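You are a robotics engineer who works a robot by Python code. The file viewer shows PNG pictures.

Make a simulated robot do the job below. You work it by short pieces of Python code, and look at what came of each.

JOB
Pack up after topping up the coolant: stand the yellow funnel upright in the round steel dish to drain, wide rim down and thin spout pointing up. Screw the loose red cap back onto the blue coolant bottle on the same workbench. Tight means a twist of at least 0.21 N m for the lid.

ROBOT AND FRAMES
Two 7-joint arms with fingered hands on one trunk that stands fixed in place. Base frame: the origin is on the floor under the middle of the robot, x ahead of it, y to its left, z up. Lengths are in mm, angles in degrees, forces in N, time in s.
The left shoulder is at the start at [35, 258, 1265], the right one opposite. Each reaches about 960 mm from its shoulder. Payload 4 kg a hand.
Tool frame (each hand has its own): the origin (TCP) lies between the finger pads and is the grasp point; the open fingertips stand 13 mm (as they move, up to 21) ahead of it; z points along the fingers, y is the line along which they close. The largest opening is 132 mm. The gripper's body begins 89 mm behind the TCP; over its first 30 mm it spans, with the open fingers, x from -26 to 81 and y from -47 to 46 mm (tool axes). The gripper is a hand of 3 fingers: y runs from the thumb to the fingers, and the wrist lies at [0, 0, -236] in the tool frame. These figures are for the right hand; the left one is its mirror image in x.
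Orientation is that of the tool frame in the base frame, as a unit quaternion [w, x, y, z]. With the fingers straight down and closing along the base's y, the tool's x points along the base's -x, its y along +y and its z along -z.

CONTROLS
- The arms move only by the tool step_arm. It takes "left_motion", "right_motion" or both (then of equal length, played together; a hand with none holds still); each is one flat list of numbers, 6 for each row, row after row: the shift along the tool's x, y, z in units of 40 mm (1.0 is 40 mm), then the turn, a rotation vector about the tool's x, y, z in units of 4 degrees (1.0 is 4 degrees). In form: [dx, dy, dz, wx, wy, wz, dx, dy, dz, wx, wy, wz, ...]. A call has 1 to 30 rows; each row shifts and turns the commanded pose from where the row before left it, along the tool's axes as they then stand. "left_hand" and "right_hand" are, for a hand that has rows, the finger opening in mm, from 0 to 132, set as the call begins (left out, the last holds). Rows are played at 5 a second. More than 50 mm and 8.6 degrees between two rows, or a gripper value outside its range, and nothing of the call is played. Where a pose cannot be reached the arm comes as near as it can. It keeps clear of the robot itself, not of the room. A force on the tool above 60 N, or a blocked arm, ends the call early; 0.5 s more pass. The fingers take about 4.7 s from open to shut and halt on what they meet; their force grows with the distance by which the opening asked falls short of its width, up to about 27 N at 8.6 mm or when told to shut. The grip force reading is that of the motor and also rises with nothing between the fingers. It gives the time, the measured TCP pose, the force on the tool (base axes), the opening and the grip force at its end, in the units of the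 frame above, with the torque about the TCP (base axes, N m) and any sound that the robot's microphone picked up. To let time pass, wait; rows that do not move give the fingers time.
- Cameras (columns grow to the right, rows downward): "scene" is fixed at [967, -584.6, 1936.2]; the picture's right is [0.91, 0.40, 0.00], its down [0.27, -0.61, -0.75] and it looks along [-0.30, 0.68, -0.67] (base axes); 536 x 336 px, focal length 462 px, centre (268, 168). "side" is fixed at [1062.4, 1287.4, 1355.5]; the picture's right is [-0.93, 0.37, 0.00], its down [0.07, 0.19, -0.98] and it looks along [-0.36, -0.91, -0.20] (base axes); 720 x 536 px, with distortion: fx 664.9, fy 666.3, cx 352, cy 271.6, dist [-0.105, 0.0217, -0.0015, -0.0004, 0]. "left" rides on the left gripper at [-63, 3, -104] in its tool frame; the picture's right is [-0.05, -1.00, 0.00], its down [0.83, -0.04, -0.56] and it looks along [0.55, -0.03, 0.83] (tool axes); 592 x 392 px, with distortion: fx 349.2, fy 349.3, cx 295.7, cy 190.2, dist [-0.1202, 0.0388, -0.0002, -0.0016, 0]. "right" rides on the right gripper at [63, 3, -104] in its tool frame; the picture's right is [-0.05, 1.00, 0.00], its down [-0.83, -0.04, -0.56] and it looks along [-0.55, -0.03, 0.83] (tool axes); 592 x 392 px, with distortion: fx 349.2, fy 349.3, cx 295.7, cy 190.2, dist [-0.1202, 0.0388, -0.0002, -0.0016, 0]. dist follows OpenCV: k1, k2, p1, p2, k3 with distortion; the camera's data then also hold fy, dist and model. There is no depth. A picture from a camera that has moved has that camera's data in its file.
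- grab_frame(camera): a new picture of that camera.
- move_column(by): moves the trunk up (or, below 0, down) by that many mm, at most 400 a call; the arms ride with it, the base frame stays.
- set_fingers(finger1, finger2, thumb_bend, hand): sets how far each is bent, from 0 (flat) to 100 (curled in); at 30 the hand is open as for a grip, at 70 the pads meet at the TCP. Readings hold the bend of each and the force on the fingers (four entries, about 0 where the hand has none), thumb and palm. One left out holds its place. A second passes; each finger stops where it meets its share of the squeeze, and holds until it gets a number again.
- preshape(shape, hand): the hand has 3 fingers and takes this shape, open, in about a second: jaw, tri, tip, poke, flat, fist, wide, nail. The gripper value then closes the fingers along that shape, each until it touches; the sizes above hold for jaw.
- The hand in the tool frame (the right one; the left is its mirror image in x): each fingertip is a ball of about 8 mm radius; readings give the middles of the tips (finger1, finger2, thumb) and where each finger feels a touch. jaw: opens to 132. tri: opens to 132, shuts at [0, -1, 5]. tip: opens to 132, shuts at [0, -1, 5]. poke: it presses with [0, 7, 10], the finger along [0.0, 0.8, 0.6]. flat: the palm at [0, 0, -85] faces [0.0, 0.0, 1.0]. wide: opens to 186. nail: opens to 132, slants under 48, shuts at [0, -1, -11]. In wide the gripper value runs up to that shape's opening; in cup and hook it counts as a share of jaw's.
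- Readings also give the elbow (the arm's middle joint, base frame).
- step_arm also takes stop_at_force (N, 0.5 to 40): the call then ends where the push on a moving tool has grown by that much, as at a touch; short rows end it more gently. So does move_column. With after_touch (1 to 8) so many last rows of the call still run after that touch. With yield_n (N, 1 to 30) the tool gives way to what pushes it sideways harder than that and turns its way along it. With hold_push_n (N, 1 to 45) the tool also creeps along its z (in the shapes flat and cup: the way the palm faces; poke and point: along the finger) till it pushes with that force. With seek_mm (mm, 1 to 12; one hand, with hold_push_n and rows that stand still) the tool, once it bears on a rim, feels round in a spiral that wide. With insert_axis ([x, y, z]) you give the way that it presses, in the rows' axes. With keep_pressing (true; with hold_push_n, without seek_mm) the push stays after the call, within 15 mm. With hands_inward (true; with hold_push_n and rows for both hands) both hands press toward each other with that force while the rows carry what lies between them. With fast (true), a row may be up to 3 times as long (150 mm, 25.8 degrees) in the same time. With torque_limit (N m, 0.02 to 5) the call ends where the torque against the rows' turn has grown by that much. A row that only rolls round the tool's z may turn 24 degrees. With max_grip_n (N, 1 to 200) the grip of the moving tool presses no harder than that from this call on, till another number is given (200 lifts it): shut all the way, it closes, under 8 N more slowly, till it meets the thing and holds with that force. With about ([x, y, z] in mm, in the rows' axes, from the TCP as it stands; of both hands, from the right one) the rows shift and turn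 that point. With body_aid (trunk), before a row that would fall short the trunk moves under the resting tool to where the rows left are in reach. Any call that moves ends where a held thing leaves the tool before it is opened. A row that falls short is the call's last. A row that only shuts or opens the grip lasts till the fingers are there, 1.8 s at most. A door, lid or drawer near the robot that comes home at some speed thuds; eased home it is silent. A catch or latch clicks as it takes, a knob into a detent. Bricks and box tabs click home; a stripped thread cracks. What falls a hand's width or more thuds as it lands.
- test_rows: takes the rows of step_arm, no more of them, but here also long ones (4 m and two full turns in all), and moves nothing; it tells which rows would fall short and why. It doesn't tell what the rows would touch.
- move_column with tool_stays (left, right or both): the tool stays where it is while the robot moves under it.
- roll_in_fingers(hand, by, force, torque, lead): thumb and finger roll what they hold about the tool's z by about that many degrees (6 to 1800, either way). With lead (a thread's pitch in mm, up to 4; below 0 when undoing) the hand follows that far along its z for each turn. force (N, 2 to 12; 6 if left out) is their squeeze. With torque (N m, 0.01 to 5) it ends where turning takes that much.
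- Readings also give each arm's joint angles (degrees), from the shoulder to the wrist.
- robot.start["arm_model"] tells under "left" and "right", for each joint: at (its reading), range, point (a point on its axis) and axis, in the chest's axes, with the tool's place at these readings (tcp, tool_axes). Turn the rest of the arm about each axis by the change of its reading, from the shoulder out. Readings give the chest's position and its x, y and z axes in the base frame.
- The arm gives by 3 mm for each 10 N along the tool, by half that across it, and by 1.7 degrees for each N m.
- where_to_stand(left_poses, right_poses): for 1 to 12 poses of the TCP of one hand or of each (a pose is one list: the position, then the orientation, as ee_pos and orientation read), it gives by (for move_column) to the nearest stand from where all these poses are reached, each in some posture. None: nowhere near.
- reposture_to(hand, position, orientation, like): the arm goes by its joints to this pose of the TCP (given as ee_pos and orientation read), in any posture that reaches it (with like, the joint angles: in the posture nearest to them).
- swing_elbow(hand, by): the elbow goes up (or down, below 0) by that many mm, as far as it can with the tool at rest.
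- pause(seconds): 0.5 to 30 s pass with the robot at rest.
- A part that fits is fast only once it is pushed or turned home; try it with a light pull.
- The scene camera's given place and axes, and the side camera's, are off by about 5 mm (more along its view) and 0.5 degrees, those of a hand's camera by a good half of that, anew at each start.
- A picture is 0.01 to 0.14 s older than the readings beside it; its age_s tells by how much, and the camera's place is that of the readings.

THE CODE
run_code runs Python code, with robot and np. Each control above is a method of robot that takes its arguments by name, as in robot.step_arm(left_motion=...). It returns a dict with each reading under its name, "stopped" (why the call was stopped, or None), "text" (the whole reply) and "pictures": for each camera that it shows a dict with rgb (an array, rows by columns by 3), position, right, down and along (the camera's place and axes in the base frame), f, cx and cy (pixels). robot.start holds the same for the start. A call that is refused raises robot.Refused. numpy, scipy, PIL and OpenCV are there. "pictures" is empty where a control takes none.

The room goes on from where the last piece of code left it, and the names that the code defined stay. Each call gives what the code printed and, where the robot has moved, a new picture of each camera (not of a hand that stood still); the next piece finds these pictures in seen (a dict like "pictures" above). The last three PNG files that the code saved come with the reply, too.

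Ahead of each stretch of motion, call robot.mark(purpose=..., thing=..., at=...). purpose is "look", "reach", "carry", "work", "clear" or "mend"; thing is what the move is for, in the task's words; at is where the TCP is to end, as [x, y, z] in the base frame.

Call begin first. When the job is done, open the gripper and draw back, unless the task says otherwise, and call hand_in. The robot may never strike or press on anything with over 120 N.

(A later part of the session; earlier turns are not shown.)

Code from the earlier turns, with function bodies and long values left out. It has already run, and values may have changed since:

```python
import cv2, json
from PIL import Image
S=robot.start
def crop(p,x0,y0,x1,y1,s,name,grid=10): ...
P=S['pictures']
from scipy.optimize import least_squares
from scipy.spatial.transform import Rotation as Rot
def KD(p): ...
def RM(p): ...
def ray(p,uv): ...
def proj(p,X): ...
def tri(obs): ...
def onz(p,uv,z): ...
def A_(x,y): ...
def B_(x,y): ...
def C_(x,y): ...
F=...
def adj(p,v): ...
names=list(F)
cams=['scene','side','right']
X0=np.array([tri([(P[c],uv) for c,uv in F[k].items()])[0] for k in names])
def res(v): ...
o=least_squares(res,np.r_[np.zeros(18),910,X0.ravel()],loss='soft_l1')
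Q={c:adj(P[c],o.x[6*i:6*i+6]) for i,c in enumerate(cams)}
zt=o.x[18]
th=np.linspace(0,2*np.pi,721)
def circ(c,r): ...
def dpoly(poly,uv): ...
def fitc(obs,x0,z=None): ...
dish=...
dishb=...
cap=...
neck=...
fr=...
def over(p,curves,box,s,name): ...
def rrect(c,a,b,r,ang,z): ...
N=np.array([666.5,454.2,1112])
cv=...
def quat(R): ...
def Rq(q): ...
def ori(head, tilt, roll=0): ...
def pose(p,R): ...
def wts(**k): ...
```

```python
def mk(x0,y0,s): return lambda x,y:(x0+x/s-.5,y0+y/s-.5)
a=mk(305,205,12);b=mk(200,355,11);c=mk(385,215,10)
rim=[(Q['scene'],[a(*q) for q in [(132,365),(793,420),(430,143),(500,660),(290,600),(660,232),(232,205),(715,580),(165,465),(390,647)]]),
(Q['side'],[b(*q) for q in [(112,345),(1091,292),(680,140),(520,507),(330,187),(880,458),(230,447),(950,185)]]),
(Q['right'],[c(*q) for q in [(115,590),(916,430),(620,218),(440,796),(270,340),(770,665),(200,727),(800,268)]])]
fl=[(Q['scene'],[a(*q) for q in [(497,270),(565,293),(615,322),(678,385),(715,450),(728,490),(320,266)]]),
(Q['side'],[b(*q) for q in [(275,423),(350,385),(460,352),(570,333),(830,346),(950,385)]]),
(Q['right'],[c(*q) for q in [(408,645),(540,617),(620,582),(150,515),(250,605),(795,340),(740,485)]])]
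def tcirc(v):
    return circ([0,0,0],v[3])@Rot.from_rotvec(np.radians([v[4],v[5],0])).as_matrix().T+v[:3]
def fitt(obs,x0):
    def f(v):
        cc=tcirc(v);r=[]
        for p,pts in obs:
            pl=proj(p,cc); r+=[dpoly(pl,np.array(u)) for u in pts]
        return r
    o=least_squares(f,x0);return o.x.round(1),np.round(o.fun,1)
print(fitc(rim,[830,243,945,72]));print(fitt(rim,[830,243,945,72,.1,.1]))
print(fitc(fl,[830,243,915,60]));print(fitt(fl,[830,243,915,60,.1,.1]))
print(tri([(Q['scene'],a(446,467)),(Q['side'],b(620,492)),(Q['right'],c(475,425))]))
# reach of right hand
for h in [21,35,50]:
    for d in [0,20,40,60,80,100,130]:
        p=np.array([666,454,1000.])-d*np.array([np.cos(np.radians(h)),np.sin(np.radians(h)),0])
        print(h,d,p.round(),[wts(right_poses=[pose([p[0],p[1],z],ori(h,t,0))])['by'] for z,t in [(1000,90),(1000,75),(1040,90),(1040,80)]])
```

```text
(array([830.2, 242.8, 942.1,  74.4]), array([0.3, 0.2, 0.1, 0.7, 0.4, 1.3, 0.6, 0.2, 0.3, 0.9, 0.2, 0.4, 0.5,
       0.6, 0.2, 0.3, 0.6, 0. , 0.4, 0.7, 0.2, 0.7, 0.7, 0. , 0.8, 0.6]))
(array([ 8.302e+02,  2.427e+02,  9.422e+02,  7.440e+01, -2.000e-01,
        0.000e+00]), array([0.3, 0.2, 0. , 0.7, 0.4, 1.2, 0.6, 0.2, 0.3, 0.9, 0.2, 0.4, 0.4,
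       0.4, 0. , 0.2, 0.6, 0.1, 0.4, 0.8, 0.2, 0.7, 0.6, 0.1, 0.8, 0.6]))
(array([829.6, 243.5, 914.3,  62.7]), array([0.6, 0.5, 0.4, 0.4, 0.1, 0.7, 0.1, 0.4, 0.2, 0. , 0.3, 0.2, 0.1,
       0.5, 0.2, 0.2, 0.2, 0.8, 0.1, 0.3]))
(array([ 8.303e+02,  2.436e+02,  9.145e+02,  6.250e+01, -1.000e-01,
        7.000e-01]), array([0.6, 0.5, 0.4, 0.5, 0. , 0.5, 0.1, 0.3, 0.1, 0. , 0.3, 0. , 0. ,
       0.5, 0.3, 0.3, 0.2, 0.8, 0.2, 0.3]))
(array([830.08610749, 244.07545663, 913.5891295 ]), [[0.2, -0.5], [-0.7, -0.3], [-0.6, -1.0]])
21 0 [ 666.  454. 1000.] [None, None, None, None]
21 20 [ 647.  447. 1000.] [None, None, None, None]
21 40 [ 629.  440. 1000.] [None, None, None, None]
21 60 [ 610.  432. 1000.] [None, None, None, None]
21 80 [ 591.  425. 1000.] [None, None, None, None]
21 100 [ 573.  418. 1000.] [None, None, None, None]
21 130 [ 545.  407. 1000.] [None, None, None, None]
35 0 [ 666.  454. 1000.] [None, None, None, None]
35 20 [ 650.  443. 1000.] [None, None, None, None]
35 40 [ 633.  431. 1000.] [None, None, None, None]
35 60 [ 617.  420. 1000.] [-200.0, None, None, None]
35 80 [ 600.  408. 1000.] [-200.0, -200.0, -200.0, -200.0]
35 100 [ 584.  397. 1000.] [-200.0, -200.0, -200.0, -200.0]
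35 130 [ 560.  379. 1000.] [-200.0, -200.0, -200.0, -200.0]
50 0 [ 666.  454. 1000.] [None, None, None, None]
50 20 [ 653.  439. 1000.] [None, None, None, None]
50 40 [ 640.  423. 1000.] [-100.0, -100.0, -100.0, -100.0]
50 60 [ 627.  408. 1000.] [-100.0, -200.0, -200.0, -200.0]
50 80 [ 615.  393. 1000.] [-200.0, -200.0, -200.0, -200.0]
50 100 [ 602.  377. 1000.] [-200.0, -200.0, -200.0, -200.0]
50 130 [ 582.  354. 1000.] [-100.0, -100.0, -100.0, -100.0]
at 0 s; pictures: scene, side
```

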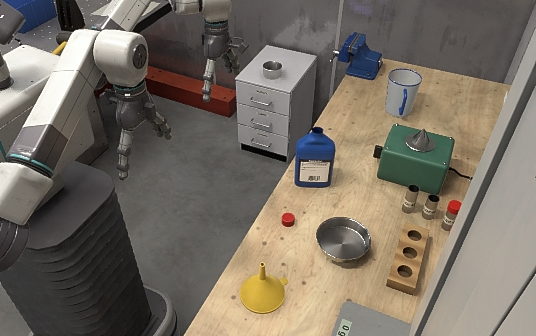

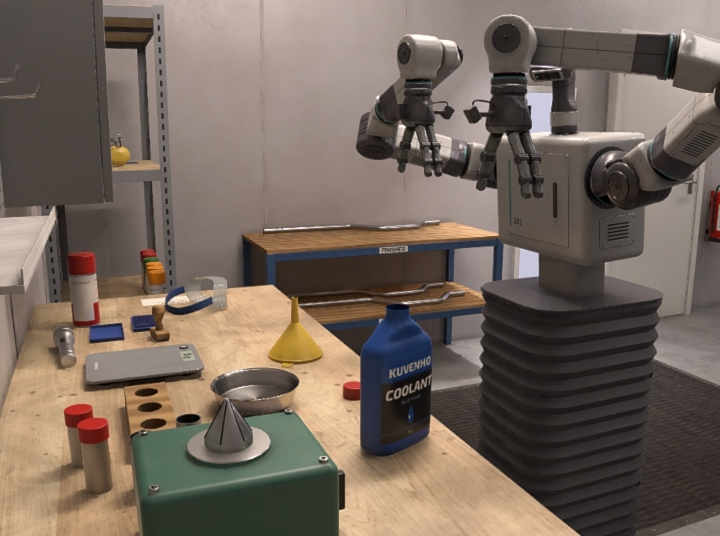

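```python
np.set_printoptions(suppress=True,linewidth=160)
from scipy.spatial.transform import Slerp
from math import comb
last=S
def cur(r=None):
    r=r or last; return np.array(r['left_ee_pos'],float),Rq(r['left_orientation'])
def bez(C,t):
    n=len(C)-1; return sum(comb(n,i)*t**i*(1-t)**(n-i)*np.array(C[i],float) for i in range(n+1))
def ease(n,a=.25):
    t=(np.arange(n)+.5)/n; v=np.minimum(1,np.minimum(t,1-t)/a); return np.cumsum(v)/v.sum()
def path(C,R0,R1,n,r0=0,r1=1,a=.25):
    tt=np.linspace(0,1,400);pts=np.array([bez(C,t) for t in tt]);L=np.r_[0,np.cumsum(np.linalg.norm(np.diff(pts,axis=0),axis=1))]
    sl=Slerp([0,1],Rot.from_matrix([R0,R1]));out=[]
    for s in ease(n,a):
        t=np.interp(s*L[-1],L,tt); out.append((bez(C,t),sl(np.clip((s-r0)/(r1-r0),0,1)).as_matrix()))
    return out
def rows(p,R,poses):
    o=[]
    for q,Rn in poses:
        o+=list(R.T@(q-p)/40)+list(np.degrees(Rot.from_matrix(R.T@Rn).as_rotvec())/4);p,R=q,Rn
    return [float(x) for x in o]
def mx(r):
    r=np.array(r).reshape(-1,6);return len(r),round(np.linalg.norm(r[:,:3],axis=1).max()*40,1),round(np.linalg.norm(r[:,3:],axis=1).max()*4,1)
AM=S['arm_model']['left']
def fk(q,r=None):
    r=r or last
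    T=np.eye(4);pts=[];axs=[]
    for i in range(7):
        pt=np.array(AM['point'][i]);ax=np.array(AM['axis'][i]);ax=ax/np.linalg.norm(ax)
        pts.append(T[:3,:3]@pt+T[:3,3]);axs.append(T[:3,:3]@ax)
        Ri=Rot.from_rotvec(ax*np.radians(q[i]-AM['at'][i])).as_matrix();Ti=np.eye(4);Ti[:3,:3]=Ri;Ti[:3,3]=pt-Ri@pt;T=T@Ti
    Cc=np.array(r['chest axes']).T;cp=np.array(r['chest position'])
    return Cc@(T[:3,:3]@AM['tcp']+T[:3,3])+cp,Cc@T[:3,:3]@np.array(AM['tool_axes']).T,np.array(pts)@Cc.T+cp,np.array(axs)@Cc.T
def sim(q,poses):
    q=np.array(q,float);out=[]
    for p,R in poses:
        for it in range(15):
            x,Rr,pts,axs=fk(q);J=np.r_[np.cross(axs,x-pts).T/300,axs.T]
            e=np.r_[(p-x)/300,Rot.from_matrix(R@Rr.T).as_rotvec()]
            q+=np.degrees(J.T@np.linalg.solve(J@J.T+1e-3*np.eye(6),e))
        out.append((q.copy(),fk(q)[2][3]))
    return out
FUN=np.array([690.,14,1003]);DISH=np.array([830.,243.4,914]);CAP=np.array([658.6,264.5,922.8]);NECK=np.array([666.3,454.4,1112])
p0,R0=cur()
for h in [-20,-35,-50]:
    Rg=ori(h,82);pre=FUN-60*Rg[:,2]
    ps=path([p0,p0+[60,-30,-120],pre-90*Rg[:,2]+[0,0,20],pre],R0,Rg,18,0,.95)
    r=rows(p0,R0,ps);print(h,mx(r),robot.test_rows(left_motion=r)['text'])
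    Rd=ori(max(h,-25),82);D=DISH+[0,0,101]
    ps2=ps+[(FUN,Rg),(FUN+[0,0,65],Rg),(D+[0,0,50],Rd),(D,Rd),(D-60*Rd[:,2],Rd),(CAP+[0,0,60],ori(20,0)),(CAP,ori(20,0)),(CAP+[0,0,240],ori(40,0)),(NECK+[0,0,40],ori(50,0))]
    print(robot.test_rows(left_motion=rows(p0,R0,ps2))['text'])
    for q,e in sim(S['left_joint angles'],ps2)[8::1][::1][9:]: print(q.round(),e.round())
```

```text
-20 (18, np.float64(34.4), np.float64(6.5)) left hand would fall short: row 8, 9, 10, 11, 12, 13, 14, 15, 16 (row 8: joint 4 at its end (1 is at the shoulder); short by 34.0 mm and 6.0 degrees; another posture of the arm reaches the last pose; with body_aid the robot looks for a place from which the rows are in reach)
left fingertips at the last pose, as now bent (base frame): [[664.0, 100.0, 1024.0], [661.0, 101.0, 1001.0], [611.0, -39.0, 1013.0]]
left hand would fall short: row 8, 9, 10, 11, 12, 13, 14, 15, 16, 17, 18, 19, 20, 21, 22, 23, 24, 25, 26 (row 8: joint 4 at its end (1 is at the shoulder); short by 34.0 mm and 6.0 degrees; another posture of the arm reaches the last pose; with body_aid the robot looks for a place from which the rows are in reach)
left fingertips at the last pose, as now bent (base frame): [[616.0, 510.0, 1149.0], [601.0, 492.0, 1149.0], [722.0, 405.0, 1150.0]]
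[-82. 150.  43. 106. -28. -62. 227.] [ 340.  411. 1264.]
[-84. 156.  45.  93. -27. -55. 230.] [ 354.  378. 1255.]
[-76. 153.  46. 100. -21. -54. 225.] [ 347.  394. 1294.]
[-86. 137.  63.  66. -79. -17. 271.] [ 301.  471. 1248.]
[-91. 140.  62.  61. -83. -21. 275.] [ 310.  457. 1226.]
[-91. 128.  64.  76. -76. -22. 261.] [ 266.  507. 1229.]
[-878. -359. -512. -550. 1114.   48. -464.] [ -43.  246. 1597.]
[-1926.  -463.   248.  -798.  2486.  -603.   913.] [ 121.  -67. 1208.]
[-1707.  -518.   786.   103.    93.    63. -1238.] [-269.  105. 1286.]
[-1683.  -689.   757.   334.   134.    92. -1134.] [ 283.  451. 1398.]
-35 (18, np.float64(33.8), np.float64(6.8)) left hand would fall short: row 11, 12, 13, 14, 15, 16, 17 (row 11: joint 1, 7 at its end (1 is at the shoulder); short by 5.0 mm and 1.0 degrees; another posture of the arm reaches the last pose; with body_aid the robot looks for a place from which the rows are in reach)
left fingertips at the last pose, as now bent (base frame): [[687.0, 103.0, 1024.0], [685.0, 105.0, 1001.0], [600.0, -17.0, 1013.0]]
left hand would fall short: row 11, 12, 13, 14, 15, 16, 17, 18, 19, 20, 21, 22, 23, 24, 25, 26 (row 11: joint 1, 7 at its end (1 is at the shoulder); short by 5.0 mm and 1.0 degrees; another posture of the arm reaches the last pose; with body_aid the robot looks for a place from which the rows are in reach)
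left fingertips at the last pose, as now bent (base frame): [[616.0, 510.0, 1149.0], [601.0, 491.0, 1149.0], [722.0, 405.0, 1150.0]]
[-97. 134.  65.  99. -55. -32. 229.] [ 285.  481. 1201.]
[-98. 143.  67.  87. -56. -29. 233.] [ 316.  437. 1190.]
[-91. 141.  66.  94. -44. -28. 224.] [ 314.  451. 1225.]
[-138.  155.  160.   63.  -91.   24.  212.] [ 252.  391. 1038.]
[-141.  160.  164.   58.  -83.   24.  197.] [ 246.  365. 1019.]
[-149.  151.  164.   72.  -86.   23.  207.] [ 196.  414. 1008.]
[-2626.  -940.   671.  -128. -1098.   266.   550.] [ 256.  496. 1160.]
[-4087.  -557.  1605.  -297. -1596.   468.   -65.] [ 301.  349. 1072.]
[-4065.  -555.  1608.  -299. -1599.   490.   -46.] [ 357.  338. 1184.]
[-4061.  -569.  1612.  -312. -1602.   482.   -56.] [ 333.  416. 1215.]
-50 (18, np.float64(33.6), np.float64(7.3)) left hand would fall short: row 12, 13, 14, 15, 16, 17 (row 12: joint 1, 7 at its end (1 is at the shoulder); short by 12.0 mm and 3.0 degrees; another posture of the arm reaches the last pose; with body_aid the robot looks for a place from which the rows are in reach)
left fingertips at the last pose, as now bent (base frame): [[711.0, 101.0, 1025.0], [709.0, 103.0, 1001.0], [595.0, 7.0, 1013.0]]
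left hand would fall short: row 12, 13, 14, 15, 16, 17, 18, 19, 20, 21, 22, 23, 24, 25, 26 (row 12: joint 1, 7 at its end (1 is at the shoulder); short by 12.0 mm and 3.0 degrees; another posture of the arm reaches the last pose; with body_aid the robot looks for a place from which the rows are in reach)
left fingertips at the last pose, as now bent (base frame): [[616.0, 510.0, 1149.0], [600.0, 491.0, 1149.0], [722.0, 405.0, 1150.0]]
[-141.  138.  122.   92.  -37.    9.  177.] [ 202.  467. 1053.]
[-136.  147.  118.   82.  -37.    9.  176.] [ 240.  421. 1046.]
[-124.  141.  109.   88.  -36.    4.  187.] [ 264.  450. 1100.]
[-126.  140.  122.   67.  -32.    4.  183.] [ 259.  455. 1099.]
[-134.  147.  133.   62.  -34.    8.  174.] [ 251.  424. 1059.]
[-141.  137.  134.   77.  -35.    4.  178.] [ 203.  475. 1062.]
[ 1912.  -481. -2173.    -8.  1212.  1478.   334.] [-149.  -28. 1239.]
[ 2549.  -968. -2435. -1648.  1875.  2574.    40.] [ -27.  560. 1410.]
[ 2599.  -743. -2838. -1724.  1199.  2645.   273.] [ 352.  147. 1201.]
[ 2604.  -723. -2830. -1738.  1200.  2638.   272.] [ 374.  266. 1225.]
at 0 s; pictures: scene, side
```

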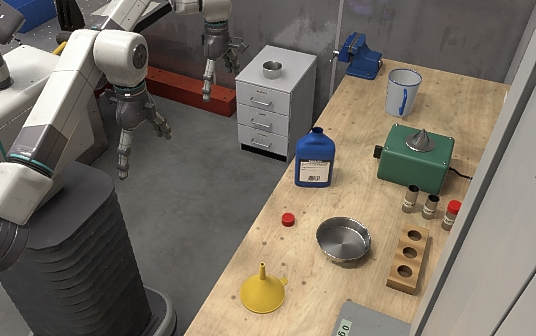

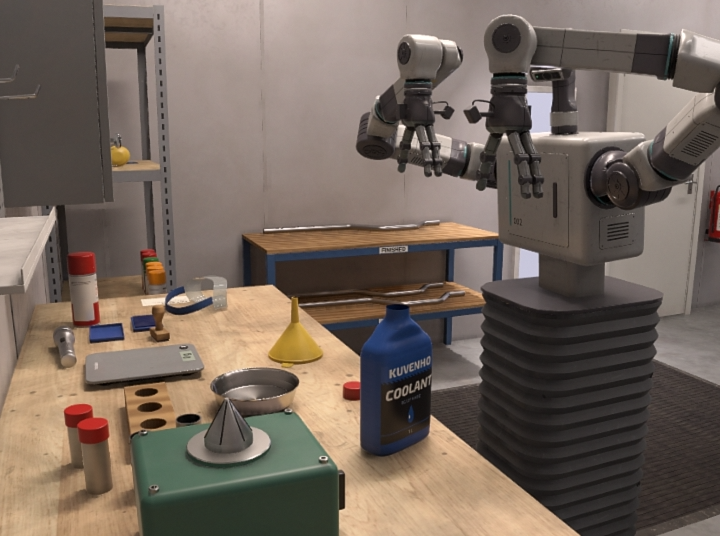

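```python
LIM=np.array(AM['range'])
def ikq(p,R,q0,elb=None,w=.02):
    def f(q):
        x,Rr,pts,_=fk(q);r=list(x-p)+list(300*Rot.from_matrix(R@Rr.T).as_rotvec())
        if elb is not None: r.append(.3*(pts[3][2]-elb))
        return np.r_[r,w*.1*(q-q0)]
    o=least_squares(f,np.array(q0,float));return o.x,np.linalg.norm(o.fun[:6])
def wrap(q): return (np.array(q)+180)%360-180
def flipw(q): q=np.array(q);return wrap([*q[:4],q[4]+180,-q[5],q[6]+180])
def ok(q): return bool(((q>=LIM[:,0])&(q<=LIM[:,1])).all())
keys=[('fun h-20',FUN,ori(-20,82)),('fun h-35',FUN,ori(-35,82)),('fun h-50',FUN,ori(-50,82)),('fun h-35 t70',FUN,ori(-35,70)),('dish h0',DISH+[0,0,101],ori(0,82)),('dish h-20',DISH+[0,0,101],ori(-20,82)),('dish h-10 t70',DISH+[0,0,101],ori(-10,70)),('cap',CAP,ori(0,0)),('neck',NECK+[0,0,40],ori(0,0)),('neck0',NECK,ori(0,0))]
for n,p,R in keys:
    for ez in [980,1050,1130,1200,1280,1350]:
        q,e=ikq(p,R,[50,30,-30,70,10,-30,10],ez);q=wrap(q);el=fk(q)[2][3]
        if abs(el[2]-ez)<15: print(n,ez,el.round(),q.round(),ok(q),flipw(q)[4:].round(),ok(flipw(q)),round(e,1))
```

```text
fun h-20 980 [ 95.  80. 980.] [ 10. -31.  -9.  99.   2. -31.  59.] False [-178.   31. -121.] False 0.0
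fun h-20 1050 [ 101.    1. 1050.] [ 13. -50.   8. 101.  12. -38.  27.] False [-168.   38. -153.] False 0.0
fun h-20 1130 [ 127.  -42. 1130.] [ 29. -65.  35. 101.  15. -45.   4.] False [-165.   45. -176.] False 0.0
fun h-20 1200 [ 160.  -53. 1200.] [ 64. -71.  78. 101.  15. -50. -12.] False [-165.   50.  168.] False 0.0
fun h-20 1280 [ 361.  360. 1280.] [ 101.   21. -142.   94.  -24.  -57. -125.] True [156.  57.  55.] True 0.0
fun h-20 1350 [ 365.  276. 1350.] [ 114.    5. -161.   95.  -16.  -62. -105.] False [164.  62.  75.] False 0.0
fun h-35 980 [191. 363. 980.] [ 29.  22. -47.  95.  -3. -18. 126.] True [177.  18. -54.] False 0.0
fun h-35 1050 [ 242.  423. 1050.] [  46.   34.  -69.   89.  -42.  -15. -175.] False [138.  15.   5.] True 0.0
fun h-35 1130 [ 288.  444. 1130.] [  66.   38.  -93.   87.  -55.  -22. -142.] True [125.  22.  38.] True 0.0
fun h-35 1200 [ 320.  434. 1200.] [  84.   36. -116.   87.  -56.  -30. -125.] True [124.  30.  55.] True 0.0
fun h-35 1280 [ 349.  391. 1280.] [ 101.   26. -140.   88.  -50.  -41. -109.] True [130.  41.  71.] True 0.0
fun h-35 1350 [ 363.  303. 1350.] [ 114.    9. -163.   89.  -41.  -53.  -91.] False [139.  53.  89.] False 0.0
fun h-50 980 [196. 355. 980.] [ 29.  20. -34.  98.  60. -29.  62.] True [-120.   29. -118.] True 0.0
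fun h-50 1050 [ 238.  428. 1050.] [ 45.  35. -62.  96.  40.  -7. 101.] True [-140.    7.  -79.] True 0.0
fun h-50 1200 [ 308.  452. 1200.] [  82.   40. -101.   98.  127.   14.   44.] True [ -53.  -14. -136.] True 0.0
fun h-50 1280 [ 339.  412. 1280.] [ 101.   31. -129.   98.  120.   31.   66.] True [ -60.  -31. -114.] True 0.0
fun h-50 1350 [ 360.  320. 1350.] [ 114.   13. -153.   97.  127.   50.   83.] False [-53. -50. -97.] False 0.0
fun h-35 t70 980 [144. 105. 980.] [ 19. -26.  -5. 100.  13. -58.  52.] False [-167.   58. -128.] False 0.0
fun h-35 t70 1050 [ 248.  416. 1050.] [ 46.  32. -65.  99.   6. -30. 138.] True [-174.   30.  -42.] False 0.0
fun h-35 t70 1130 [ 287.  445. 1130.] [ 66.  39. -90.  96.  -9. -25. 172.] False [171.  25.  -8.] False 0.0
fun h-35 t70 1200 [ 314.  443. 1200.] [  83.   38. -111.   94.  -22.  -24. -159.] True [158.  24.  21.] True 0.0
fun h-35 t70 1280 [ 338.  414. 1280.] [ 101.   31. -133.   92.  -35.  -27. -128.] True [145.  27.  52.] True 0.0
fun h-35 t70 1350 [ 351.  355. 1350.] [ 114.   19. -152.   91.  -40.  -32. -103.] False [140.  32.  77.] False 0.0
dish h0 980 [225. 251. 981.] [ 33.  -0. -11.  72. -25. -21. 120.] True [155.  21. -60.] True 0.1
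dish h0 1050 [ 256.  404. 1050.] [  47.   30.  -54.   70.  -36.  -29. -180.] False [144.  29.   0.] True 0.0
dish h0 1130 [ 288.  443. 1130.] [  66.   38.  -87.   71.  -33.  -36. -155.] True [147.  36.  25.] True 0.0
dish h0 1200 [ 315.  443. 1200.] [  84.   38. -115.   72.  -27.  -41. -138.] True [153.  41.  42.] True 0.0
dish h0 1280 [ 344.  402. 1280.] [ 102.   28. -147.   73.  -19.  -46. -117.] False [161.  46.  63.] False 0.0
dish h0 1350 [ 366.  249. 1349.] [114.  -3. 170.  76.  -3. -49. -77.] False [177.  49. 103.] False 0.1
dish h-20 980 [234. 281. 988.] [ 35.   4.  -3.  79.  40. -32.  57.] True [-140.   32. -123.] True 0.5
dish h-20 1050 [ 244.  421. 1050.] [ 44.  32. -48.  70.  -8.  -4. 148.] True [172.   4. -32.] False 0.0
dish h-20 1130 [ 275.  467. 1142.] [  65.   43.  -68.   65. -143.    0.  -57.] True [ 37.  -0. 123.] True 2.7
dish h-20 1200 [ 299.  464. 1200.] [  82.   42. -104.   61.  -92.  -16.  -86.] True [88. 16. 94.] True 0.0
dish h-20 1280 [ 334.  422. 1280.] [ 102.   32. -146.   61.  -67.  -32.  -79.] True [113.  32. 101.] True 0.0
dish h-20 1350 [ 367.  293. 1336.] [112.   5. 169.  65. -39. -51. -57.] False [141.  51. 123.] False 1.7
dish h-10 t70 1050 [ 255.  406. 1050.] [ 46.  30. -45.  78.   8. -31. 132.] True [-172.   31.  -48.] False 0.0
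dish h-10 t70 1130 [ 277.  457. 1130.] [ 64.  41. -77.  77.  -1. -25. 168.] True [179.  25. -12.] False 0.0
dish h-10 t70 1200 [ 298.  466. 1200.] [  82.   43. -106.   75.  -12.  -22. -161.] True [168.  22.  19.] False 0.0
dish h-10 t70 1280 [ 323.  440. 1280.] [ 102.   36. -138.   72.  -26.  -22. -124.] True [154.  22.  56.] True 0.0
dish h-10 t70 1350 [ 347.  367. 1350.] [ 115.   20. -167.   71.  -34.  -26.  -86.] False [146.  26.  94.] False 0.0
cap 1050 [ 298.  223. 1050.] [  50.   -6.   -1.   66.   -4. -112.   94.] True [176. 112. -86.] False 0.0
cap 1130 [ 315.  117. 1130.] [ 65. -28.  47.  58. -53. -97.  73.] False [ 127.   97. -107.] False 0.0
cap 1200 [ 328.   95. 1200.] [ 81. -34.  82.  56. -80. -85.  68.] False [ 100.   85. -112.] False 0.0
cap 1280 [ 341.  107. 1280.] [ 100.  -31.  122.   57. -111.  -69.   69.] False [  69.   69. -111.] False 0.0
cap 1350 [ 351.  161. 1350.] [ 114.  -19.  159.   61. -148.  -55.   80.] False [  32.   55. -100.] False 0.0
neck 1200 [ 363.  325. 1200.] [  78.   11.    3.   51.   -0. -125.   78.] False [ 180.  125. -102.] False 0.0
neck 1280 [ 376.  244. 1280.] [  94.   -7.   60.   41.  -67. -109.   60.] True [ 113.  109. -120.] True 0.0
neck 1350 [ 365.  236. 1350.] [ 110.   -9.  104.   41. -109.  -94.   59.] True [  71.   94. -121.] True 0.0
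neck0 1200 [ 312.  446. 1200.] [  76.   37.  -41.   65.   58. -116.  104.] False [-122.  116.  -76.] False 0.0
neck0 1280 [ 289.  485. 1280.] [  96.   47.  -81.   67.   87. -101.  109.] True [-93. 101. -71.] True 0.0
neck0 1350 [ 282.  477. 1350.] [ 116.   45. -115.   66.  108.  -88.  108.] True [-72.  88. -72.] True 0.0
at 0 s; pictures: none, as the robot has not moved
```

```python
FUN=np.array([690.,14,1010])
for t in [28,35,45]:
  for h,hd in [(-20,0),(-35,-15),(-50,-30),(-25,-25)]:
    Rg=ori(h,t);pre=FUN-60*Rg[:,2]
    ps=path([p0,p0+[100,-120,-30],pre-90*Rg[:,2],pre],R0,Rg,10,0,.95)
    Rd=ori(hd,t);D=DISH+[0,0,108]
    ps2=ps+[(FUN,Rg),(FUN+[0,0,65],Rg),(D+[0,0,50],Rd),(D,Rd),(D-60*Rd[:,2],Rd),(CAP+[0,0,60],ori(40,0)),(CAP,ori(40,0)),(CAP+[0,0,240],ori(40,0)),(NECK+[0,0,40],ori(50,0)),(NECK,ori(50,0)),(NECK,ori(-100,0)),(NECK,ori(-250,0))]
    print(t,h,hd,robot.test_rows(left_motion=rows(p0,R0,ps2))['text'].split('\n')[0])
    if t==35:
        q=S['left_joint angles']
        for n,p,R,ez in [('fun',FUN,Rg,1370),('dish',D,Rd,1370),('cap',CAP,ori(40,0),1360),('neck',NECK,ori(50,0),1400)]:
            q,e=ikq(p,R,S['left_joint angles'],ez);print('   ',n,q.round(),fk(q)[2][3].round(),round(e,1))
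```

```text
28 -20 0 left hand would fall short: row 7, 8, 9, 10, 11, 12, 13, 14, 15, 16, 17, 18 (row 7: the arm would meet the other arm; short by 10.0 mm and 1.0 degrees; another posture of the arm reaches the last pose; with body_aid the robot looks for a place from which the rows are in reach)
28 -35 -15 left hand would fall short: row 8, 9, 10, 11, 12, 13, 14, 15, 16, 17, 18 (row 8: joint 1, 2 at its end (1 is at the shoulder); short by 11.0 mm and 1.0 degrees; another posture of the arm reaches the last pose; with body_aid the robot looks for a place from which the rows are in reach)
28 -50 -30 left hand would fall short: row 9, 10, 11, 12, 13, 14, 15, 16, 17, 18 (row 9: joint 1, 2 at its end (1 is at the shoulder); short by 38.0 mm and 3.0 degrees; another posture of the arm reaches the last pose; with body_aid the robot looks for a place from which the rows are in reach)
28 -25 -25 left hand would fall short: row 8, 9, 10, 11, 12, 13, 14, 15, 16, 17, 18 (row 8: joint 1, 2 at its end (1 is at the shoulder); short by 28.0 mm and 2.0 degrees; another posture of the arm reaches the last pose; with body_aid the robot looks for a place from which the rows are in reach)
35 -20 0 left hand would fall short: row 7, 8, 9, 10, 11, 12, 13, 14, 15, 16, 17, 18 (row 7: the arm would meet the other arm; short by 15.0 mm and 1.0 degrees; another posture of the arm reaches the last pose; with body_aid the robot looks for a place from which the rows are in reach)
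    fun [-64. 163.  49.  97.  68. -37. 166.] [ 351.  334. 1370.] 0.0
    dish [-63. 165.  31.  68. 106. -29. 141.] [ 352.  327. 1370.] 0.0
    cap [-64. 159.  36.  76. 127. -54. 163.] [ 346.  361. 1360.] 0.0
    neck [-53. 143.  41.  64. 126. -79. 152.] [ 286.  445. 1400.] 0.0
35 -35 -15 left hand would fall short: row 9, 10, 11, 12, 13, 14, 15, 16, 17, 18 (row 9: joint 1, 2 at its end (1 is at the shoulder); short by 5.0 mm and 0.0 degrees; another posture of the arm reaches the last pose; with body_aid the robot looks for a place from which the rows are in reach)
    fun [-63. 160.  48.  96.  78. -29. 142.] [ 347.  349. 1370.] 0.0
    dish [-63. 165.  31.  64. 130. -26. 105.] [ 352.  330. 1370.] 0.0
    cap [-64. 159.  36.  76. 127. -54. 163.] [ 346.  361. 1360.] 0.0
    neck [-53. 143.  41.  64. 126. -79. 152.] [ 286.  445. 1400.] 0.0
35 -50 -30 left hand would fall short: row 10, 11, 12, 13, 14, 15, 16, 17, 18 (row 10: joint 1, 2 at its end (1 is at the shoulder); short by 7.0 mm and 0.0 degrees; another posture of the arm reaches the last pose; with body_aid the robot looks for a place from which the rows are in reach)
    fun [-64. 160.  50.  92. 103. -25. 106.] [ 346.  351. 1370.] 0.0
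    dish [-64. 172.  19.  48. 178. -35.  56.] [ 361.  295. 1361.] 1.4
    cap [-64. 159.  36.  76. 127. -54. 163.] [ 346.  361. 1360.] 0.0
    neck [-53. 143.  41.  64. 126. -79. 152.] [ 286.  445. 1400.] 0.0
35 -25 -25 left hand would fall short: row 8, 9, 10, 11, 12, 13, 14, 15, 16, 17, 18 (row 8: the arm would meet the other arm; short by 58.0 mm and 6.0 degrees; another posture of the arm reaches the last pose; with body_aid the robot looks for a place from which the rows are in reach)
    fun [-64. 162.  48.  97.  70. -34. 159.] [ 349.  341. 1370.] 0.0
    dish [-63. 173.  18.  52. 174. -31.  64.] [ 359.  290. 1368.] 0.3
    cap [-64. 159.  36.  76. 127. -54. 163.] [ 346.  361. 1360.] 0.0
    neck [-53. 143.  41.  64. 126. -79. 152.] [ 286.  445. 1400.] 0.0
45 -20 0 left hand would fall short: row 8, 9, 10, 11, 12, 13, 14, 15, 16, 17, 18 (row 8: the arm would meet the other arm; short by 58.0 mm and 6.0 degrees; another posture of the arm reaches the last pose; with body_aid the robot looks for a place from which the rows are in reach)
45 -35 -15 left hand would fall short: row 11, 12, 13, 14, 16, 17, 18 (row 11: joint 1, 2 at its end (1 is at the shoulder); short by 45.0 mm and 0.0 degrees; another posture of the arm reaches the last pose; with body_aid the robot looks for a place from which the rows are in reach)
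45 -50 -30 left hand would fall short: row 11, 12, 13, 14, 16, 17, 18 (row 11: joint 1, 2 at its end (1 is at the shoulder); short by 36.0 mm and 0.0 degrees; another posture of the arm reaches the last pose; with body_aid the robot looks for a place from which the rows are in reach)
45 -25 -25 left hand would fall short: row 10, 11, 12, 13, 14, 16, 17, 18 (row 10: joint 1, 2, 7 at its end (1 is at the shoulder); short by 4.0 mm and 0.0 degrees; another posture of the arm reaches the last pose; with body_aid the robot looks for a place from which the rows are in reach)
at 0 s; pictures: scene, side
```

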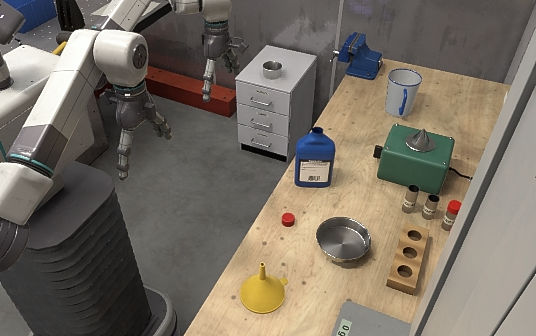

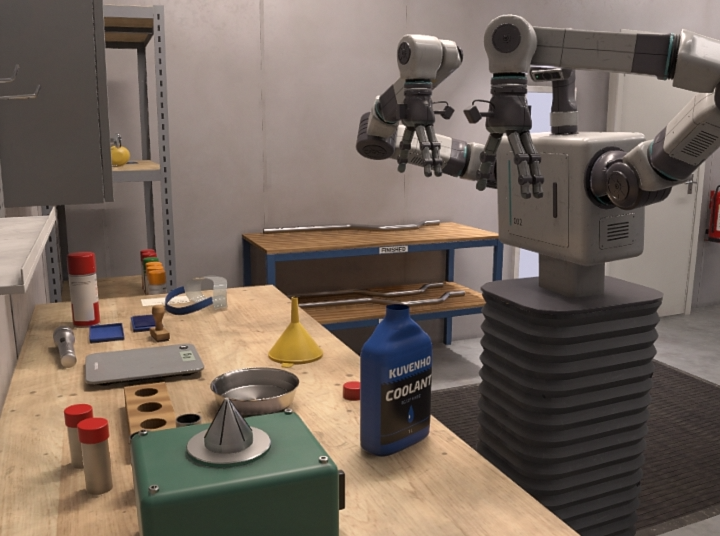

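```python
qs=np.array(S['left_joint angles'])
RH=np.array([[415,7+y,z] for y in (-75,0,75) for z in (1275,1330)]+[[415,7,z] for z in (1380,1440,1514)],float)
def segd(a,b,X):
    d=b-a;t=np.clip((X-a)@d/(d@d),0,1);return np.linalg.norm(a+t[:,None]*d-X,axis=1).min()
for t,h in [(30,-35),(30,-50),(35,-50)]:
    Rg=ori(h,t);pre=FUN-95*Rg[:,2]
    for ez in [1080,1130,1180,1230,1280,1330]:
        q,e=ikq(pre,Rg,[70,40,-75,70,80,-60,100],ez)
        tr=[fk(qs+(q-qs)*s) for s in np.linspace(0,1,21)];X=np.array([x[0] for x in tr])
        dev=max(segd(p0,pre,x[None]) for x in X);L=np.linalg.norm(np.diff(X,axis=0),axis=1).sum()
        cl=min(min(segd(x[2][3],x[2][5],RH),segd(x[2][5],x[0],RH)) for x in tr)
        print(t,h,ez,q.round(),ok(q),'dev',round(dev),'L',round(L),'straight',round(np.linalg.norm(pre-p0)),'clr',round(cl),X[[5,10,15]].round().tolist())
for t,h in [(30,-10),(30,-25),(35,-10),(35,-25),(35,-35)]:
    for ez in [1180,1250]:
        q,e=ikq(DISH+[0,0,108],ori(h,t),[70,40,-75,70,80,-60,100],ez);print('dish',t,h,q.round(),fk(q)[2][3].round(),round(e,1))
```

```text
30 -35 1080 [ 57.  13. -41. 100.  41. -98. 108.] True dev 248 L 793 straight 418 clr 116 [[458.0, 479.0, 1207.0], [524.0, 470.0, 1084.0], [615.0, 300.0, 1024.0]]
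30 -35 1130 [ 66.  24. -54. 102.  53. -89. 116.] True dev 226 L 746 straight 418 clr 123 [[457.0, 468.0, 1209.0], [526.0, 451.0, 1097.0], [616.0, 284.0, 1045.0]]
30 -35 1180 [ 76.  30. -67. 102.  61. -81. 122.] True dev 209 L 714 straight 418 clr 127 [[458.0, 461.0, 1210.0], [530.0, 435.0, 1106.0], [618.0, 266.0, 1060.0]]
30 -35 1230 [ 86.  33. -79. 103.  68. -73. 125.] True dev 194 L 686 straight 418 clr 130 [[459.0, 455.0, 1210.0], [536.0, 417.0, 1112.0], [620.0, 243.0, 1072.0]]
30 -35 1280 [ 97.  34. -92. 103.  74. -65. 128.] True dev 179 L 659 straight 418 clr 131 [[460.0, 449.0, 1209.0], [543.0, 394.0, 1116.0], [621.0, 212.0, 1083.0]]
30 -35 1330 [ 108.   33. -105.  104.   81.  -56.  130.] True dev 164 L 633 straight 418 clr 131 [[463.0, 441.0, 1206.0], [550.0, 365.0, 1119.0], [620.0, 173.0, 1092.0]]
30 -50 1080 [ 57.  12. -35.  96.  47. -99.  89.] True dev 243 L 783 straight 417 clr 147 [[459.0, 478.0, 1216.0], [526.0, 475.0, 1097.0], [619.0, 309.0, 1033.0]]
30 -50 1130 [ 66.  24. -50.  97.  61. -88.  97.] True dev 219 L 731 straight 417 clr 158 [[459.0, 465.0, 1217.0], [528.0, 453.0, 1110.0], [619.0, 291.0, 1054.0]]
30 -50 1180 [ 76.  30. -63.  98.  70. -79. 101.] True dev 201 L 697 straight 417 clr 163 [[459.0, 457.0, 1217.0], [533.0, 436.0, 1118.0], [622.0, 272.0, 1068.0]]
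30 -50 1230 [ 86.  34. -77.  98.  78. -70. 104.] True dev 186 L 669 straight 417 clr 165 [[460.0, 451.0, 1217.0], [538.0, 417.0, 1122.0], [624.0, 248.0, 1080.0]]
30 -50 1280 [ 97.  36. -90.  99.  85. -62. 105.] True dev 171 L 642 straight 417 clr 167 [[461.0, 444.0, 1215.0], [544.0, 393.0, 1125.0], [624.0, 216.0, 1089.0]]
30 -50 1330 [ 108.   34. -104.   99.   93.  -53.  105.] True dev 155 L 614 straight 417 clr 167 [[463.0, 436.0, 1211.0], [551.0, 362.0, 1128.0], [622.0, 175.0, 1097.0]]
35 -50 1080 [ 56.  20. -39. 101.  52. -90.  92.] True dev 227 L 737 straight 412 clr 157 [[460.0, 465.0, 1214.0], [526.0, 460.0, 1104.0], [614.0, 304.0, 1042.0]]
35 -50 1130 [ 65.  30. -52. 102.  62. -80.  98.] True dev 209 L 701 straight 412 clr 163 [[460.0, 456.0, 1216.0], [529.0, 444.0, 1114.0], [616.0, 290.0, 1059.0]]
35 -50 1180 [ 75.  36. -66. 103.  70. -71. 102.] True dev 195 L 674 straight 412 clr 165 [[461.0, 451.0, 1216.0], [534.0, 430.0, 1121.0], [620.0, 273.0, 1071.0]]
35 -50 1230 [ 86.  39. -79. 103.  76. -63. 105.] True dev 182 L 651 straight 412 clr 166 [[462.0, 446.0, 1215.0], [539.0, 413.0, 1125.0], [623.0, 250.0, 1082.0]]
35 -50 1280 [ 98.  40. -93. 103.  83. -54. 107.] True dev 168 L 627 straight 412 clr 166 [[464.0, 441.0, 1213.0], [546.0, 391.0, 1127.0], [624.0, 219.0, 1090.0]]
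35 -50 1330 [ 109.   38. -107.  103.   90.  -46.  107.] True dev 153 L 602 straight 412 clr 166 [[466.0, 433.0, 1210.0], [553.0, 361.0, 1128.0], [623.0, 178.0, 1098.0]]
dish 30 -10 [ 76.  24. -63.  59.  55. -69. 111.] [ 347.  367. 1180.] 0.0
dish 30 -10 [ 92.  28. -95.  61.  78. -57. 118.] [ 350.  388. 1250.] 0.0
dish 30 -25 [ 76.  23. -58.  55.  62. -70.  90.] [ 348.  364. 1180.] 0.0
dish 30 -25 [ 92.  28. -92.  56.  88. -56.  94.] [ 351.  387. 1250.] 0.0
dish 35 -10 [ 76.  29. -69.  66.  56. -63. 117.] [ 336.  394. 1180.] 0.0
dish 35 -10 [ 92.  32. -98.  67.  73. -51. 124.] [ 341.  409. 1250.] 0.0
dish 35 -25 [ 76.  28. -64.  62.  65. -62.  94.] [ 336.  394. 1180.] 0.0
dish 35 -25 [ 92.  32. -95.  63.  86. -49.  98.] [ 340.  410. 1250.] 0.0
dish 35 -35 [ 76.  26. -58.  56.  70. -65.  77.] [ 341.  383. 1180.] 0.0
dish 35 -35 [ 92.  30. -92.  57.  96. -51.  79.] [ 344.  402. 1250.] 0.0
at 0 s; pictures: none, as the robot has not moved
```

```python
BOT=np.vstack([rrect(NECK,56,28,12,20,z) for z in np.arange(905,1061,15)]+[circ([*NECK[:2],z],r)[::40] for z,r in [(1075,35),(1095,18),(1112,17)]])
HP=np.array([[x,y,z] for x in(-28,28) for y in(-84,0,82) for z in(-100,-40,13)]+[[-85,0,-104]],float)
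for t,h in [(35,-50),(30,-55)]:
  for d,up in [(95,0),(130,0),(100,60),(130,80)]:
    Rg=ori(h,t);pre=FUN-d*Rg[:,2]+[0,0,up]
    for ez in [1280,1330,1380,1420]:
        q,e=ikq(pre,Rg,[100,40,-95,90,80,-60,100],ez)
        tr=[fk(qs+(q-qs)*s) for s in np.linspace(0,1,41)];X=np.array([x[0] for x in tr])
        dev=max(segd(p0,pre,x[None]) for x in X);L=np.linalg.norm(np.diff(X,axis=0),axis=1).sum()+np.linalg.norm(pre-FUN)
        cl=min(min(segd(x[2][3],x[2][5],RH),segd(x[2][5],x[0],RH)) for x in tr)
        cb=min(np.linalg.norm((HP@x[1].T+x[0])[:,None]-BOT[None],axis=2).min() for x in tr)
        print(t,h,d,up,ez,q.round(),ok(q),'dev',round(dev),'L',round(L),'arm',round(cl),'bottle',round(cb),'sink',round(pre[2]-X[:,2].min()))
```

```text
35 -50 95 0 1280 [ 98.  40. -93. 103.  83. -54. 107.] True dev 169 L 723 arm 166 bottle 14 sink 0
35 -50 95 0 1330 [ 109.   38. -107.  103.   90.  -46.  107.] True dev 153 L 698 arm 166 bottle 30 sink 0
35 -50 95 0 1380 [ 120.   34. -120.  103.   98.  -37.  107.] True dev 136 L 687 arm 165 bottle 49 sink 1
35 -50 95 0 1420 [ 128.   29. -130.  103.  108.  -30.  103.] True dev 118 L 709 arm 162 bottle 69 sink 5
35 -50 130 0 1280 [ 97.  43. -89. 107.  84. -59. 106.] True dev 159 L 725 arm 168 bottle 33 sink 3
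35 -50 130 0 1330 [ 110.   42. -103.  107.   91.  -50.  107.] True dev 145 L 702 arm 167 bottle 44 sink 0
35 -50 130 0 1380 [ 121.   39. -117.  107.   99.  -42.  106.] True dev 129 L 686 arm 166 bottle 59 sink 1
35 -50 130 0 1420 [ 130.   34. -127.  106.  107.  -35.  103.] True dev 114 L 700 arm 164 bottle 76 sink 3
35 -50 100 60 1280 [ 96.  39. -83. 103.  85. -64. 105.] True dev 161 L 766 arm 167 bottle 40 sink 18
35 -50 100 60 1330 [108.  39. -97. 103.  92. -56. 105.] True dev 147 L 741 arm 166 bottle 53 sink 9
35 -50 100 60 1380 [ 120.   37. -110.  102.  101.  -47.  104.] True dev 131 L 719 arm 165 bottle 65 sink 3
35 -50 100 60 1420 [ 129.   33. -121.  102.  110.  -41.  101.] True dev 116 L 722 arm 164 bottle 79 sink 6
35 -50 130 80 1280 [ 96.  40. -75. 104.  86. -71. 105.] True dev 151 L 788 arm 174 bottle 52 sink 33
35 -50 130 80 1330 [108.  42. -90. 104.  94. -63. 104.] True dev 138 L 765 arm 174 bottle 65 sink 25
35 -50 130 80 1380 [ 120.   40. -104.  103.  102.  -54.  103.] True dev 123 L 741 arm 174 bottle 81 sink 17
35 -50 130 80 1420 [ 129.   37. -115.  103.  110.  -48.  101.] True dev 110 L 735 arm 174 bottle 95 sink 11
30 -55 95 0 1280 [ 97.  35. -90.  96.  89. -62.  97.] True dev 169 L 734 arm 178 bottle 12 sink 4
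30 -55 95 0 1330 [ 108.   34. -103.   96.   98.  -54.   96.] True dev 152 L 706 arm 178 bottle 30 sink 1
30 -55 95 0 1380 [ 119.   30. -117.   96.  108.  -45.   94.] True dev 132 L 696 arm 173 bottle 52 sink 3
30 -55 95 0 1420 [ 127.   25. -127.   95.  120.  -38.   89.] True dev 114 L 718 arm 166 bottle 74 sink 9
30 -55 130 0 1280 [ 97.  38. -85.  99.  90. -67.  97.] True dev 161 L 741 arm 180 bottle 30 sink 9
30 -55 130 0 1330 [108.  37. -99.  99.  98. -58.  96.] True dev 146 L 715 arm 179 bottle 42 sink 2
30 -55 130 0 1380 [ 119.   35. -113.   98.  108.  -50.   94.] True dev 128 L 698 arm 177 bottle 59 sink 3
30 -55 130 0 1420 [ 128.   30. -123.   98.  118.  -43.   90.] True dev 112 L 711 arm 173 bottle 77 sink 7
30 -55 100 60 1280 [ 96.  34. -79.  95.  89. -72.  96.] True dev 165 L 787 arm 178 bottle 35 sink 24
30 -55 100 60 1330 [107.  35. -93.  95.  98. -64.  96.] True dev 150 L 759 arm 178 bottle 49 sink 15
30 -55 100 60 1380 [ 118.   33. -107.   94.  108.  -55.   93.] True dev 132 L 736 arm 177 bottle 63 sink 8
30 -55 100 60 1420 [ 127.   29. -118.   94.  118.  -49.   90.] True dev 116 L 737 arm 175 bottle 78 sink 11
30 -55 130 80 1280 [ 95.  34. -71.  95.  89. -79.  96.] True dev 158 L 819 arm 187 bottle 44 sink 42
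30 -55 130 80 1330 [107.  36. -86.  95.  98. -71.  95.] True dev 144 L 791 arm 190 bottle 59 sink 33
30 -55 130 80 1380 [ 118.   35. -100.   95.  108.  -62.   93.] True dev 128 L 765 arm 191 bottle 76 sink 26
30 -55 130 80 1420 [ 127.   32. -112.   94.  117.  -56.   90.] True dev 113 L 757 arm 191 bottle 90 sink 20
at 0 s; pictures: none, as the robot has not moved
```

```python
out=[]
for t in [35,42,50]:
 for h in [-50,-58]:
  for d in [160,210,260,310]:
    Rg=ori(h,t);pre=FUN-d*Rg[:,2]
    for ez in [1280,1330,1380]:
        q,e=ikq(pre,Rg,[100,50,-85,100,90,-60,100],ez)
        tr=[fk(qs+(q-qs)*s) for s in np.linspace(0,1,21)];X=np.array([x[0] for x in tr])
        dev=max(segd(p0,pre,x[None]) for x in X);L=np.linalg.norm(np.diff(X,axis=0),axis=1).sum()+np.linalg.norm(pre-FUN)
        cl=min(min(segd(x[2][3],x[2][5],RH),segd(x[2][5],x[0],RH)) for x in tr)
        cb=min(np.linalg.norm((HP@x[1].T+x[0])[:,None]-BOT[None],axis=2).min() for x in tr)
        if cb>85: print(t,h,d,pre.round(),ez,q.round(),ok(q),'dev',round(dev),'L',round(L),'arm',round(cl),'bottle',round(cb),'sink',round(min(pre[2],p0[2])-X[:,2].min()))
```

```text
35 -50 210 [ 613.  106. 1182.] 1380 [ 124.   47. -109.  112.  102.  -52.  103.] True dev 111 L 694 arm 167 bottle 95 sink 4
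35 -50 260 [ 594.  128. 1223.] 1280 [ 95.  51. -69. 114.  91. -75. 104.] True dev 119 L 740 arm 167 bottle 89 sink 31
35 -50 260 [ 594.  128. 1223.] 1330 [110.  53. -87. 114.  98. -67. 103.] True dev 110 L 724 arm 167 bottle 97 sink 25
35 -50 260 [ 594.  128. 1223.] 1380 [ 126.   52. -104.  113.  105.  -58.  102.] True dev 99 L 707 arm 167 bottle 108 sink 20
35 -50 310 [ 576.  150. 1264.] 1280 [ 94.  53. -61. 115.  94. -82. 104.] True dev 103 L 753 arm 167 bottle 113 sink 45
35 -50 310 [ 576.  150. 1264.] 1330 [110.  56. -80. 114. 101. -73. 102.] True dev 95 L 740 arm 167 bottle 119 sink 41
35 -50 310 [ 576.  150. 1264.] 1380 [127.  55. -99. 114. 109. -64. 100.] True dev 86 L 725 arm 167 bottle 126 sink 38
35 -58 210 [ 626.  116. 1182.] 1380 [ 123.   46. -108.  105.  112.  -53.   87.] True dev 109 L 691 arm 198 bottle 92 sink 4
35 -58 260 [ 611.  140. 1223.] 1330 [110.  52. -86. 107. 105. -67.  89.] True dev 113 L 725 arm 198 bottle 89 sink 24
35 -58 260 [ 611.  140. 1223.] 1380 [ 125.   51. -104.  106.  114.  -59.   86.] True dev 101 L 707 arm 197 bottle 101 sink 20
35 -58 310 [ 596.  165. 1264.] 1280 [ 94.  51. -61. 107.  99. -83.  90.] True dev 112 L 760 arm 198 bottle 103 sink 44
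35 -58 310 [ 596.  165. 1264.] 1330 [110.  54. -80. 107. 107. -74.  88.] True dev 103 L 745 arm 198 bottle 109 sink 40
35 -58 310 [ 596.  165. 1264.] 1380 [126.  54. -99. 106. 116. -66.  85.] True dev 92 L 730 arm 196 bottle 116 sink 39
42 -50 210 [ 600.  122. 1166.] 1380 [ 129.   54. -119.  119.   98.  -40.  105.] True dev 111 L 671 arm 167 bottle 94 sink 0
42 -50 260 [ 578.  147. 1203.] 1280 [ 97.  61. -76. 122.  91. -62. 103.] True dev 113 L 696 arm 167 bottle 94 sink 16
42 -50 260 [ 578.  147. 1203.] 1330 [116.  62. -97. 122.  96. -54. 103.] True dev 106 L 687 arm 167 bottle 101 sink 11
42 -50 260 [ 578.  147. 1203.] 1380 [ 133.   59. -117.  122.  103.  -45.  101.] True dev 96 L 674 arm 167 bottle 111 sink 6
42 -50 310 [ 557.  173. 1240.] 1280 [ 95.  65. -68. 124.  96. -68. 102.] True dev 94 L 696 arm 167 bottle 121 sink 25
42 -50 310 [ 557.  173. 1240.] 1330 [118.  66. -93. 124. 102. -59. 100.] True dev 89 L 693 arm 167 bottle 125 sink 23
42 -50 310 [ 557.  173. 1240.] 1380 [ 139.   64. -116.  123.  109.  -51.   98.] True dev 80 L 683 arm 167 bottle 132 sink 21
42 -58 210 [ 616.  133. 1166.] 1380 [ 128.   52. -117.  112.  113.  -41.   83.] True dev 102 L 661 arm 198 bottle 96 sink 0
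42 -58 260 [ 598.  162. 1203.] 1280 [ 96.  60. -75. 114. 100. -63.  87.] True dev 114 L 693 arm 199 bottle 86 sink 13
42 -58 260 [ 598.  162. 1203.] 1330 [115.  60. -96. 114. 107. -55.  85.] True dev 105 L 681 arm 199 bottle 94 sink 9
42 -58 260 [ 598.  162. 1203.] 1380 [ 132.   57. -115.  113.  116.  -47.   81.] True dev 93 L 669 arm 196 bottle 108 sink 5
42 -58 310 [ 580.  190. 1240.] 1280 [ 95.  63. -67. 115. 104. -69.  86.] True dev 100 L 699 arm 199 bottle 111 sink 23
42 -58 310 [ 580.  190. 1240.] 1330 [116.  64. -91. 115. 111. -61.  83.] True dev 93 L 692 arm 199 bottle 115 sink 21
42 -58 310 [ 580.  190. 1240.] 1380 [ 136.   62. -114.  114.  120.  -54.   79.] True dev 83 L 684 arm 194 bottle 123 sink 21
50 -50 260 [ 562.  167. 1177.] 1280 [100.  72. -87. 130.  88. -46. 102.] True dev 116 L 670 arm 176 bottle 90 sink 5
50 -50 260 [ 562.  167. 1177.] 1330 [ 127.   70. -115.  130.   93.  -38.  102.] True dev 111 L 669 arm 176 bottle 96 sink 1
50 -50 260 [ 562.  167. 1177.] 1380 [ 145.   64. -136.  130.   99.  -30.  100.] True dev 101 L 661 arm 174 bottle 109 sink 0
50 -50 310 [ 537.  196. 1209.] 1280 [100.  77. -80. 132.  95. -51.  98.] True dev 95 L 658 arm 176 bottle 120 sink 10
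50 -50 310 [ 537.  196. 1209.] 1330 [ 138.   76. -120.  132.  101.  -43.   96.] True dev 93 L 670 arm 176 bottle 122 sink 9
50 -50 310 [ 537.  196. 1209.] 1380 [ 159.   69. -143.  132.  109.  -35.   93.] True dev 83 L 670 arm 168 bottle 133 sink 7
50 -58 210 [ 605.  150. 1145.] 1380 [ 133.   57. -128.  117.  117.  -28.   76.] True dev 94 L 640 arm 203 bottle 97 sink 0
50 -58 260 [ 584.  183. 1177.] 1280 [ 99.  69. -84. 120. 103. -49.  81.] True dev 108 L 653 arm 210 bottle 86 sink 1
50 -58 260 [ 584.  183. 1177.] 1330 [ 123.   68. -110.  120.  112.  -41.   78.] True dev 100 L 646 arm 210 bottle 96 sink 0
50 -58 260 [ 584.  183. 1177.] 1380 [ 141.   63. -130.  119.  122.  -34.   72.] True dev 85 L 645 arm 199 bottle 116 sink 0
50 -58 310 [ 564.  215. 1209.] 1280 [ 98.  74. -77. 122. 109. -54.  78.] True dev 94 L 650 arm 210 bottle 111 sink 6
50 -58 310 [ 564.  215. 1209.] 1330 [ 130.   73. -112.  121.  117.  -47.   74.] True dev 89 L 654 arm 210 bottle 115 sink 5
50 -58 310 [ 564.  215. 1209.] 1380 [ 151.   67. -135.  120.  127.  -40.   68.] True dev 76 L 661 arm 192 bottle 131 sink 3
at 0 s; pictures: none, as the robot has not moved
```

```python
def show(r):
    global last; last=r
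    for k in ['t','stopped','left_ee_pos','left_orientation','left_force','left_wrist_torque','left_width','left_finger_force','left_finger forces','left_fingertips','left_joint angles','left_elbow','chest position']:
        print(k,r.get(k))
    extra=[k for k in r if k not in S and k!='pictures']
    for k in extra: print(k,r[k])
Rv=ori(-54,42);via=FUN-265*Rv[:,2]
qv,e=ikq(via,Rv,[115,61,-96,118,101,-54,94],1325);print(qv.round(),via.round())
robot.mark(purpose='reach',thing='yellow funnel',at=FUN.tolist())
r=robot.preshape(shape='tip',hand='left');print(r['left_fingertips'],r['left_bend'])
r=robot.reposture_to(hand='left',position=via.tolist(),orientation=[float(x) for x in quat(Rv)],like=qv.tolist());show(r)
p0,R0=cur()
Rg=ori(-50,35);pre=FUN-45*Rg[:,2];Rd=ori(-25,35);D=DISH+[0,0,108]
ps2=[(pre,Rg),(FUN,Rg),(FUN+[0,0,65],Rg),(D+[0,0,50],Rd),(D,Rd),(D-60*Rd[:,2],Rd),(CAP+[0,0,60],ori(40,0)),(CAP,ori(40,0)),(CAP+[0,0,240],ori(40,0)),(NECK+[0,0,40],ori(50,0)),(NECK,ori(50,0)),(NECK,ori(-100,0)),(NECK,ori(-250,0))]
print(robot.test_rows(left_motion=rows(p0,R0,ps2))['text'])
```

```text
[114.  62. -94. 119. 102. -55.  94.] [ 586.  157. 1207.]
[[-11.5, 74.3, 4.5], [11.5, 73.7, 5.1], [0.4, -75.4, 4.0]] [30.0, 30.0, 30.0]
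t 6.3
stopped None
left_ee_pos [586.2, 156.9, 1207.4]
left_orientation [0.321, 0.423, 0.831, -0.165]
left_force [-0.2, -0.2, 0.5]
left_wrist_torque [0.0, -0.01, 0.02]
left_width 131.9
left_finger_force 0.0
left_finger forces [0.0, 0.0, 0.0, 0.1, 0.0, 0.0]
left_fingertips [[-11.5, 74.3, 4.5], [11.5, 73.7, 5.1], [0.4, -75.4, 4.0]]
left_joint angles [109.7, 62.4, -89.1, 119.2, 100.2, -56.9, 94.8]
left_elbow [213.6, 543.5, 1312.6]
chest position [-1.3, 1.7, 1267.5]
every row is in reach
left fingertips at the last pose, as now bent (base frame): [[592.0, 441.0, 1108.0], [600.0, 419.0, 1108.0], [736.0, 481.0, 1109.0]]
at 6 s; pictures: scene, left, side
```

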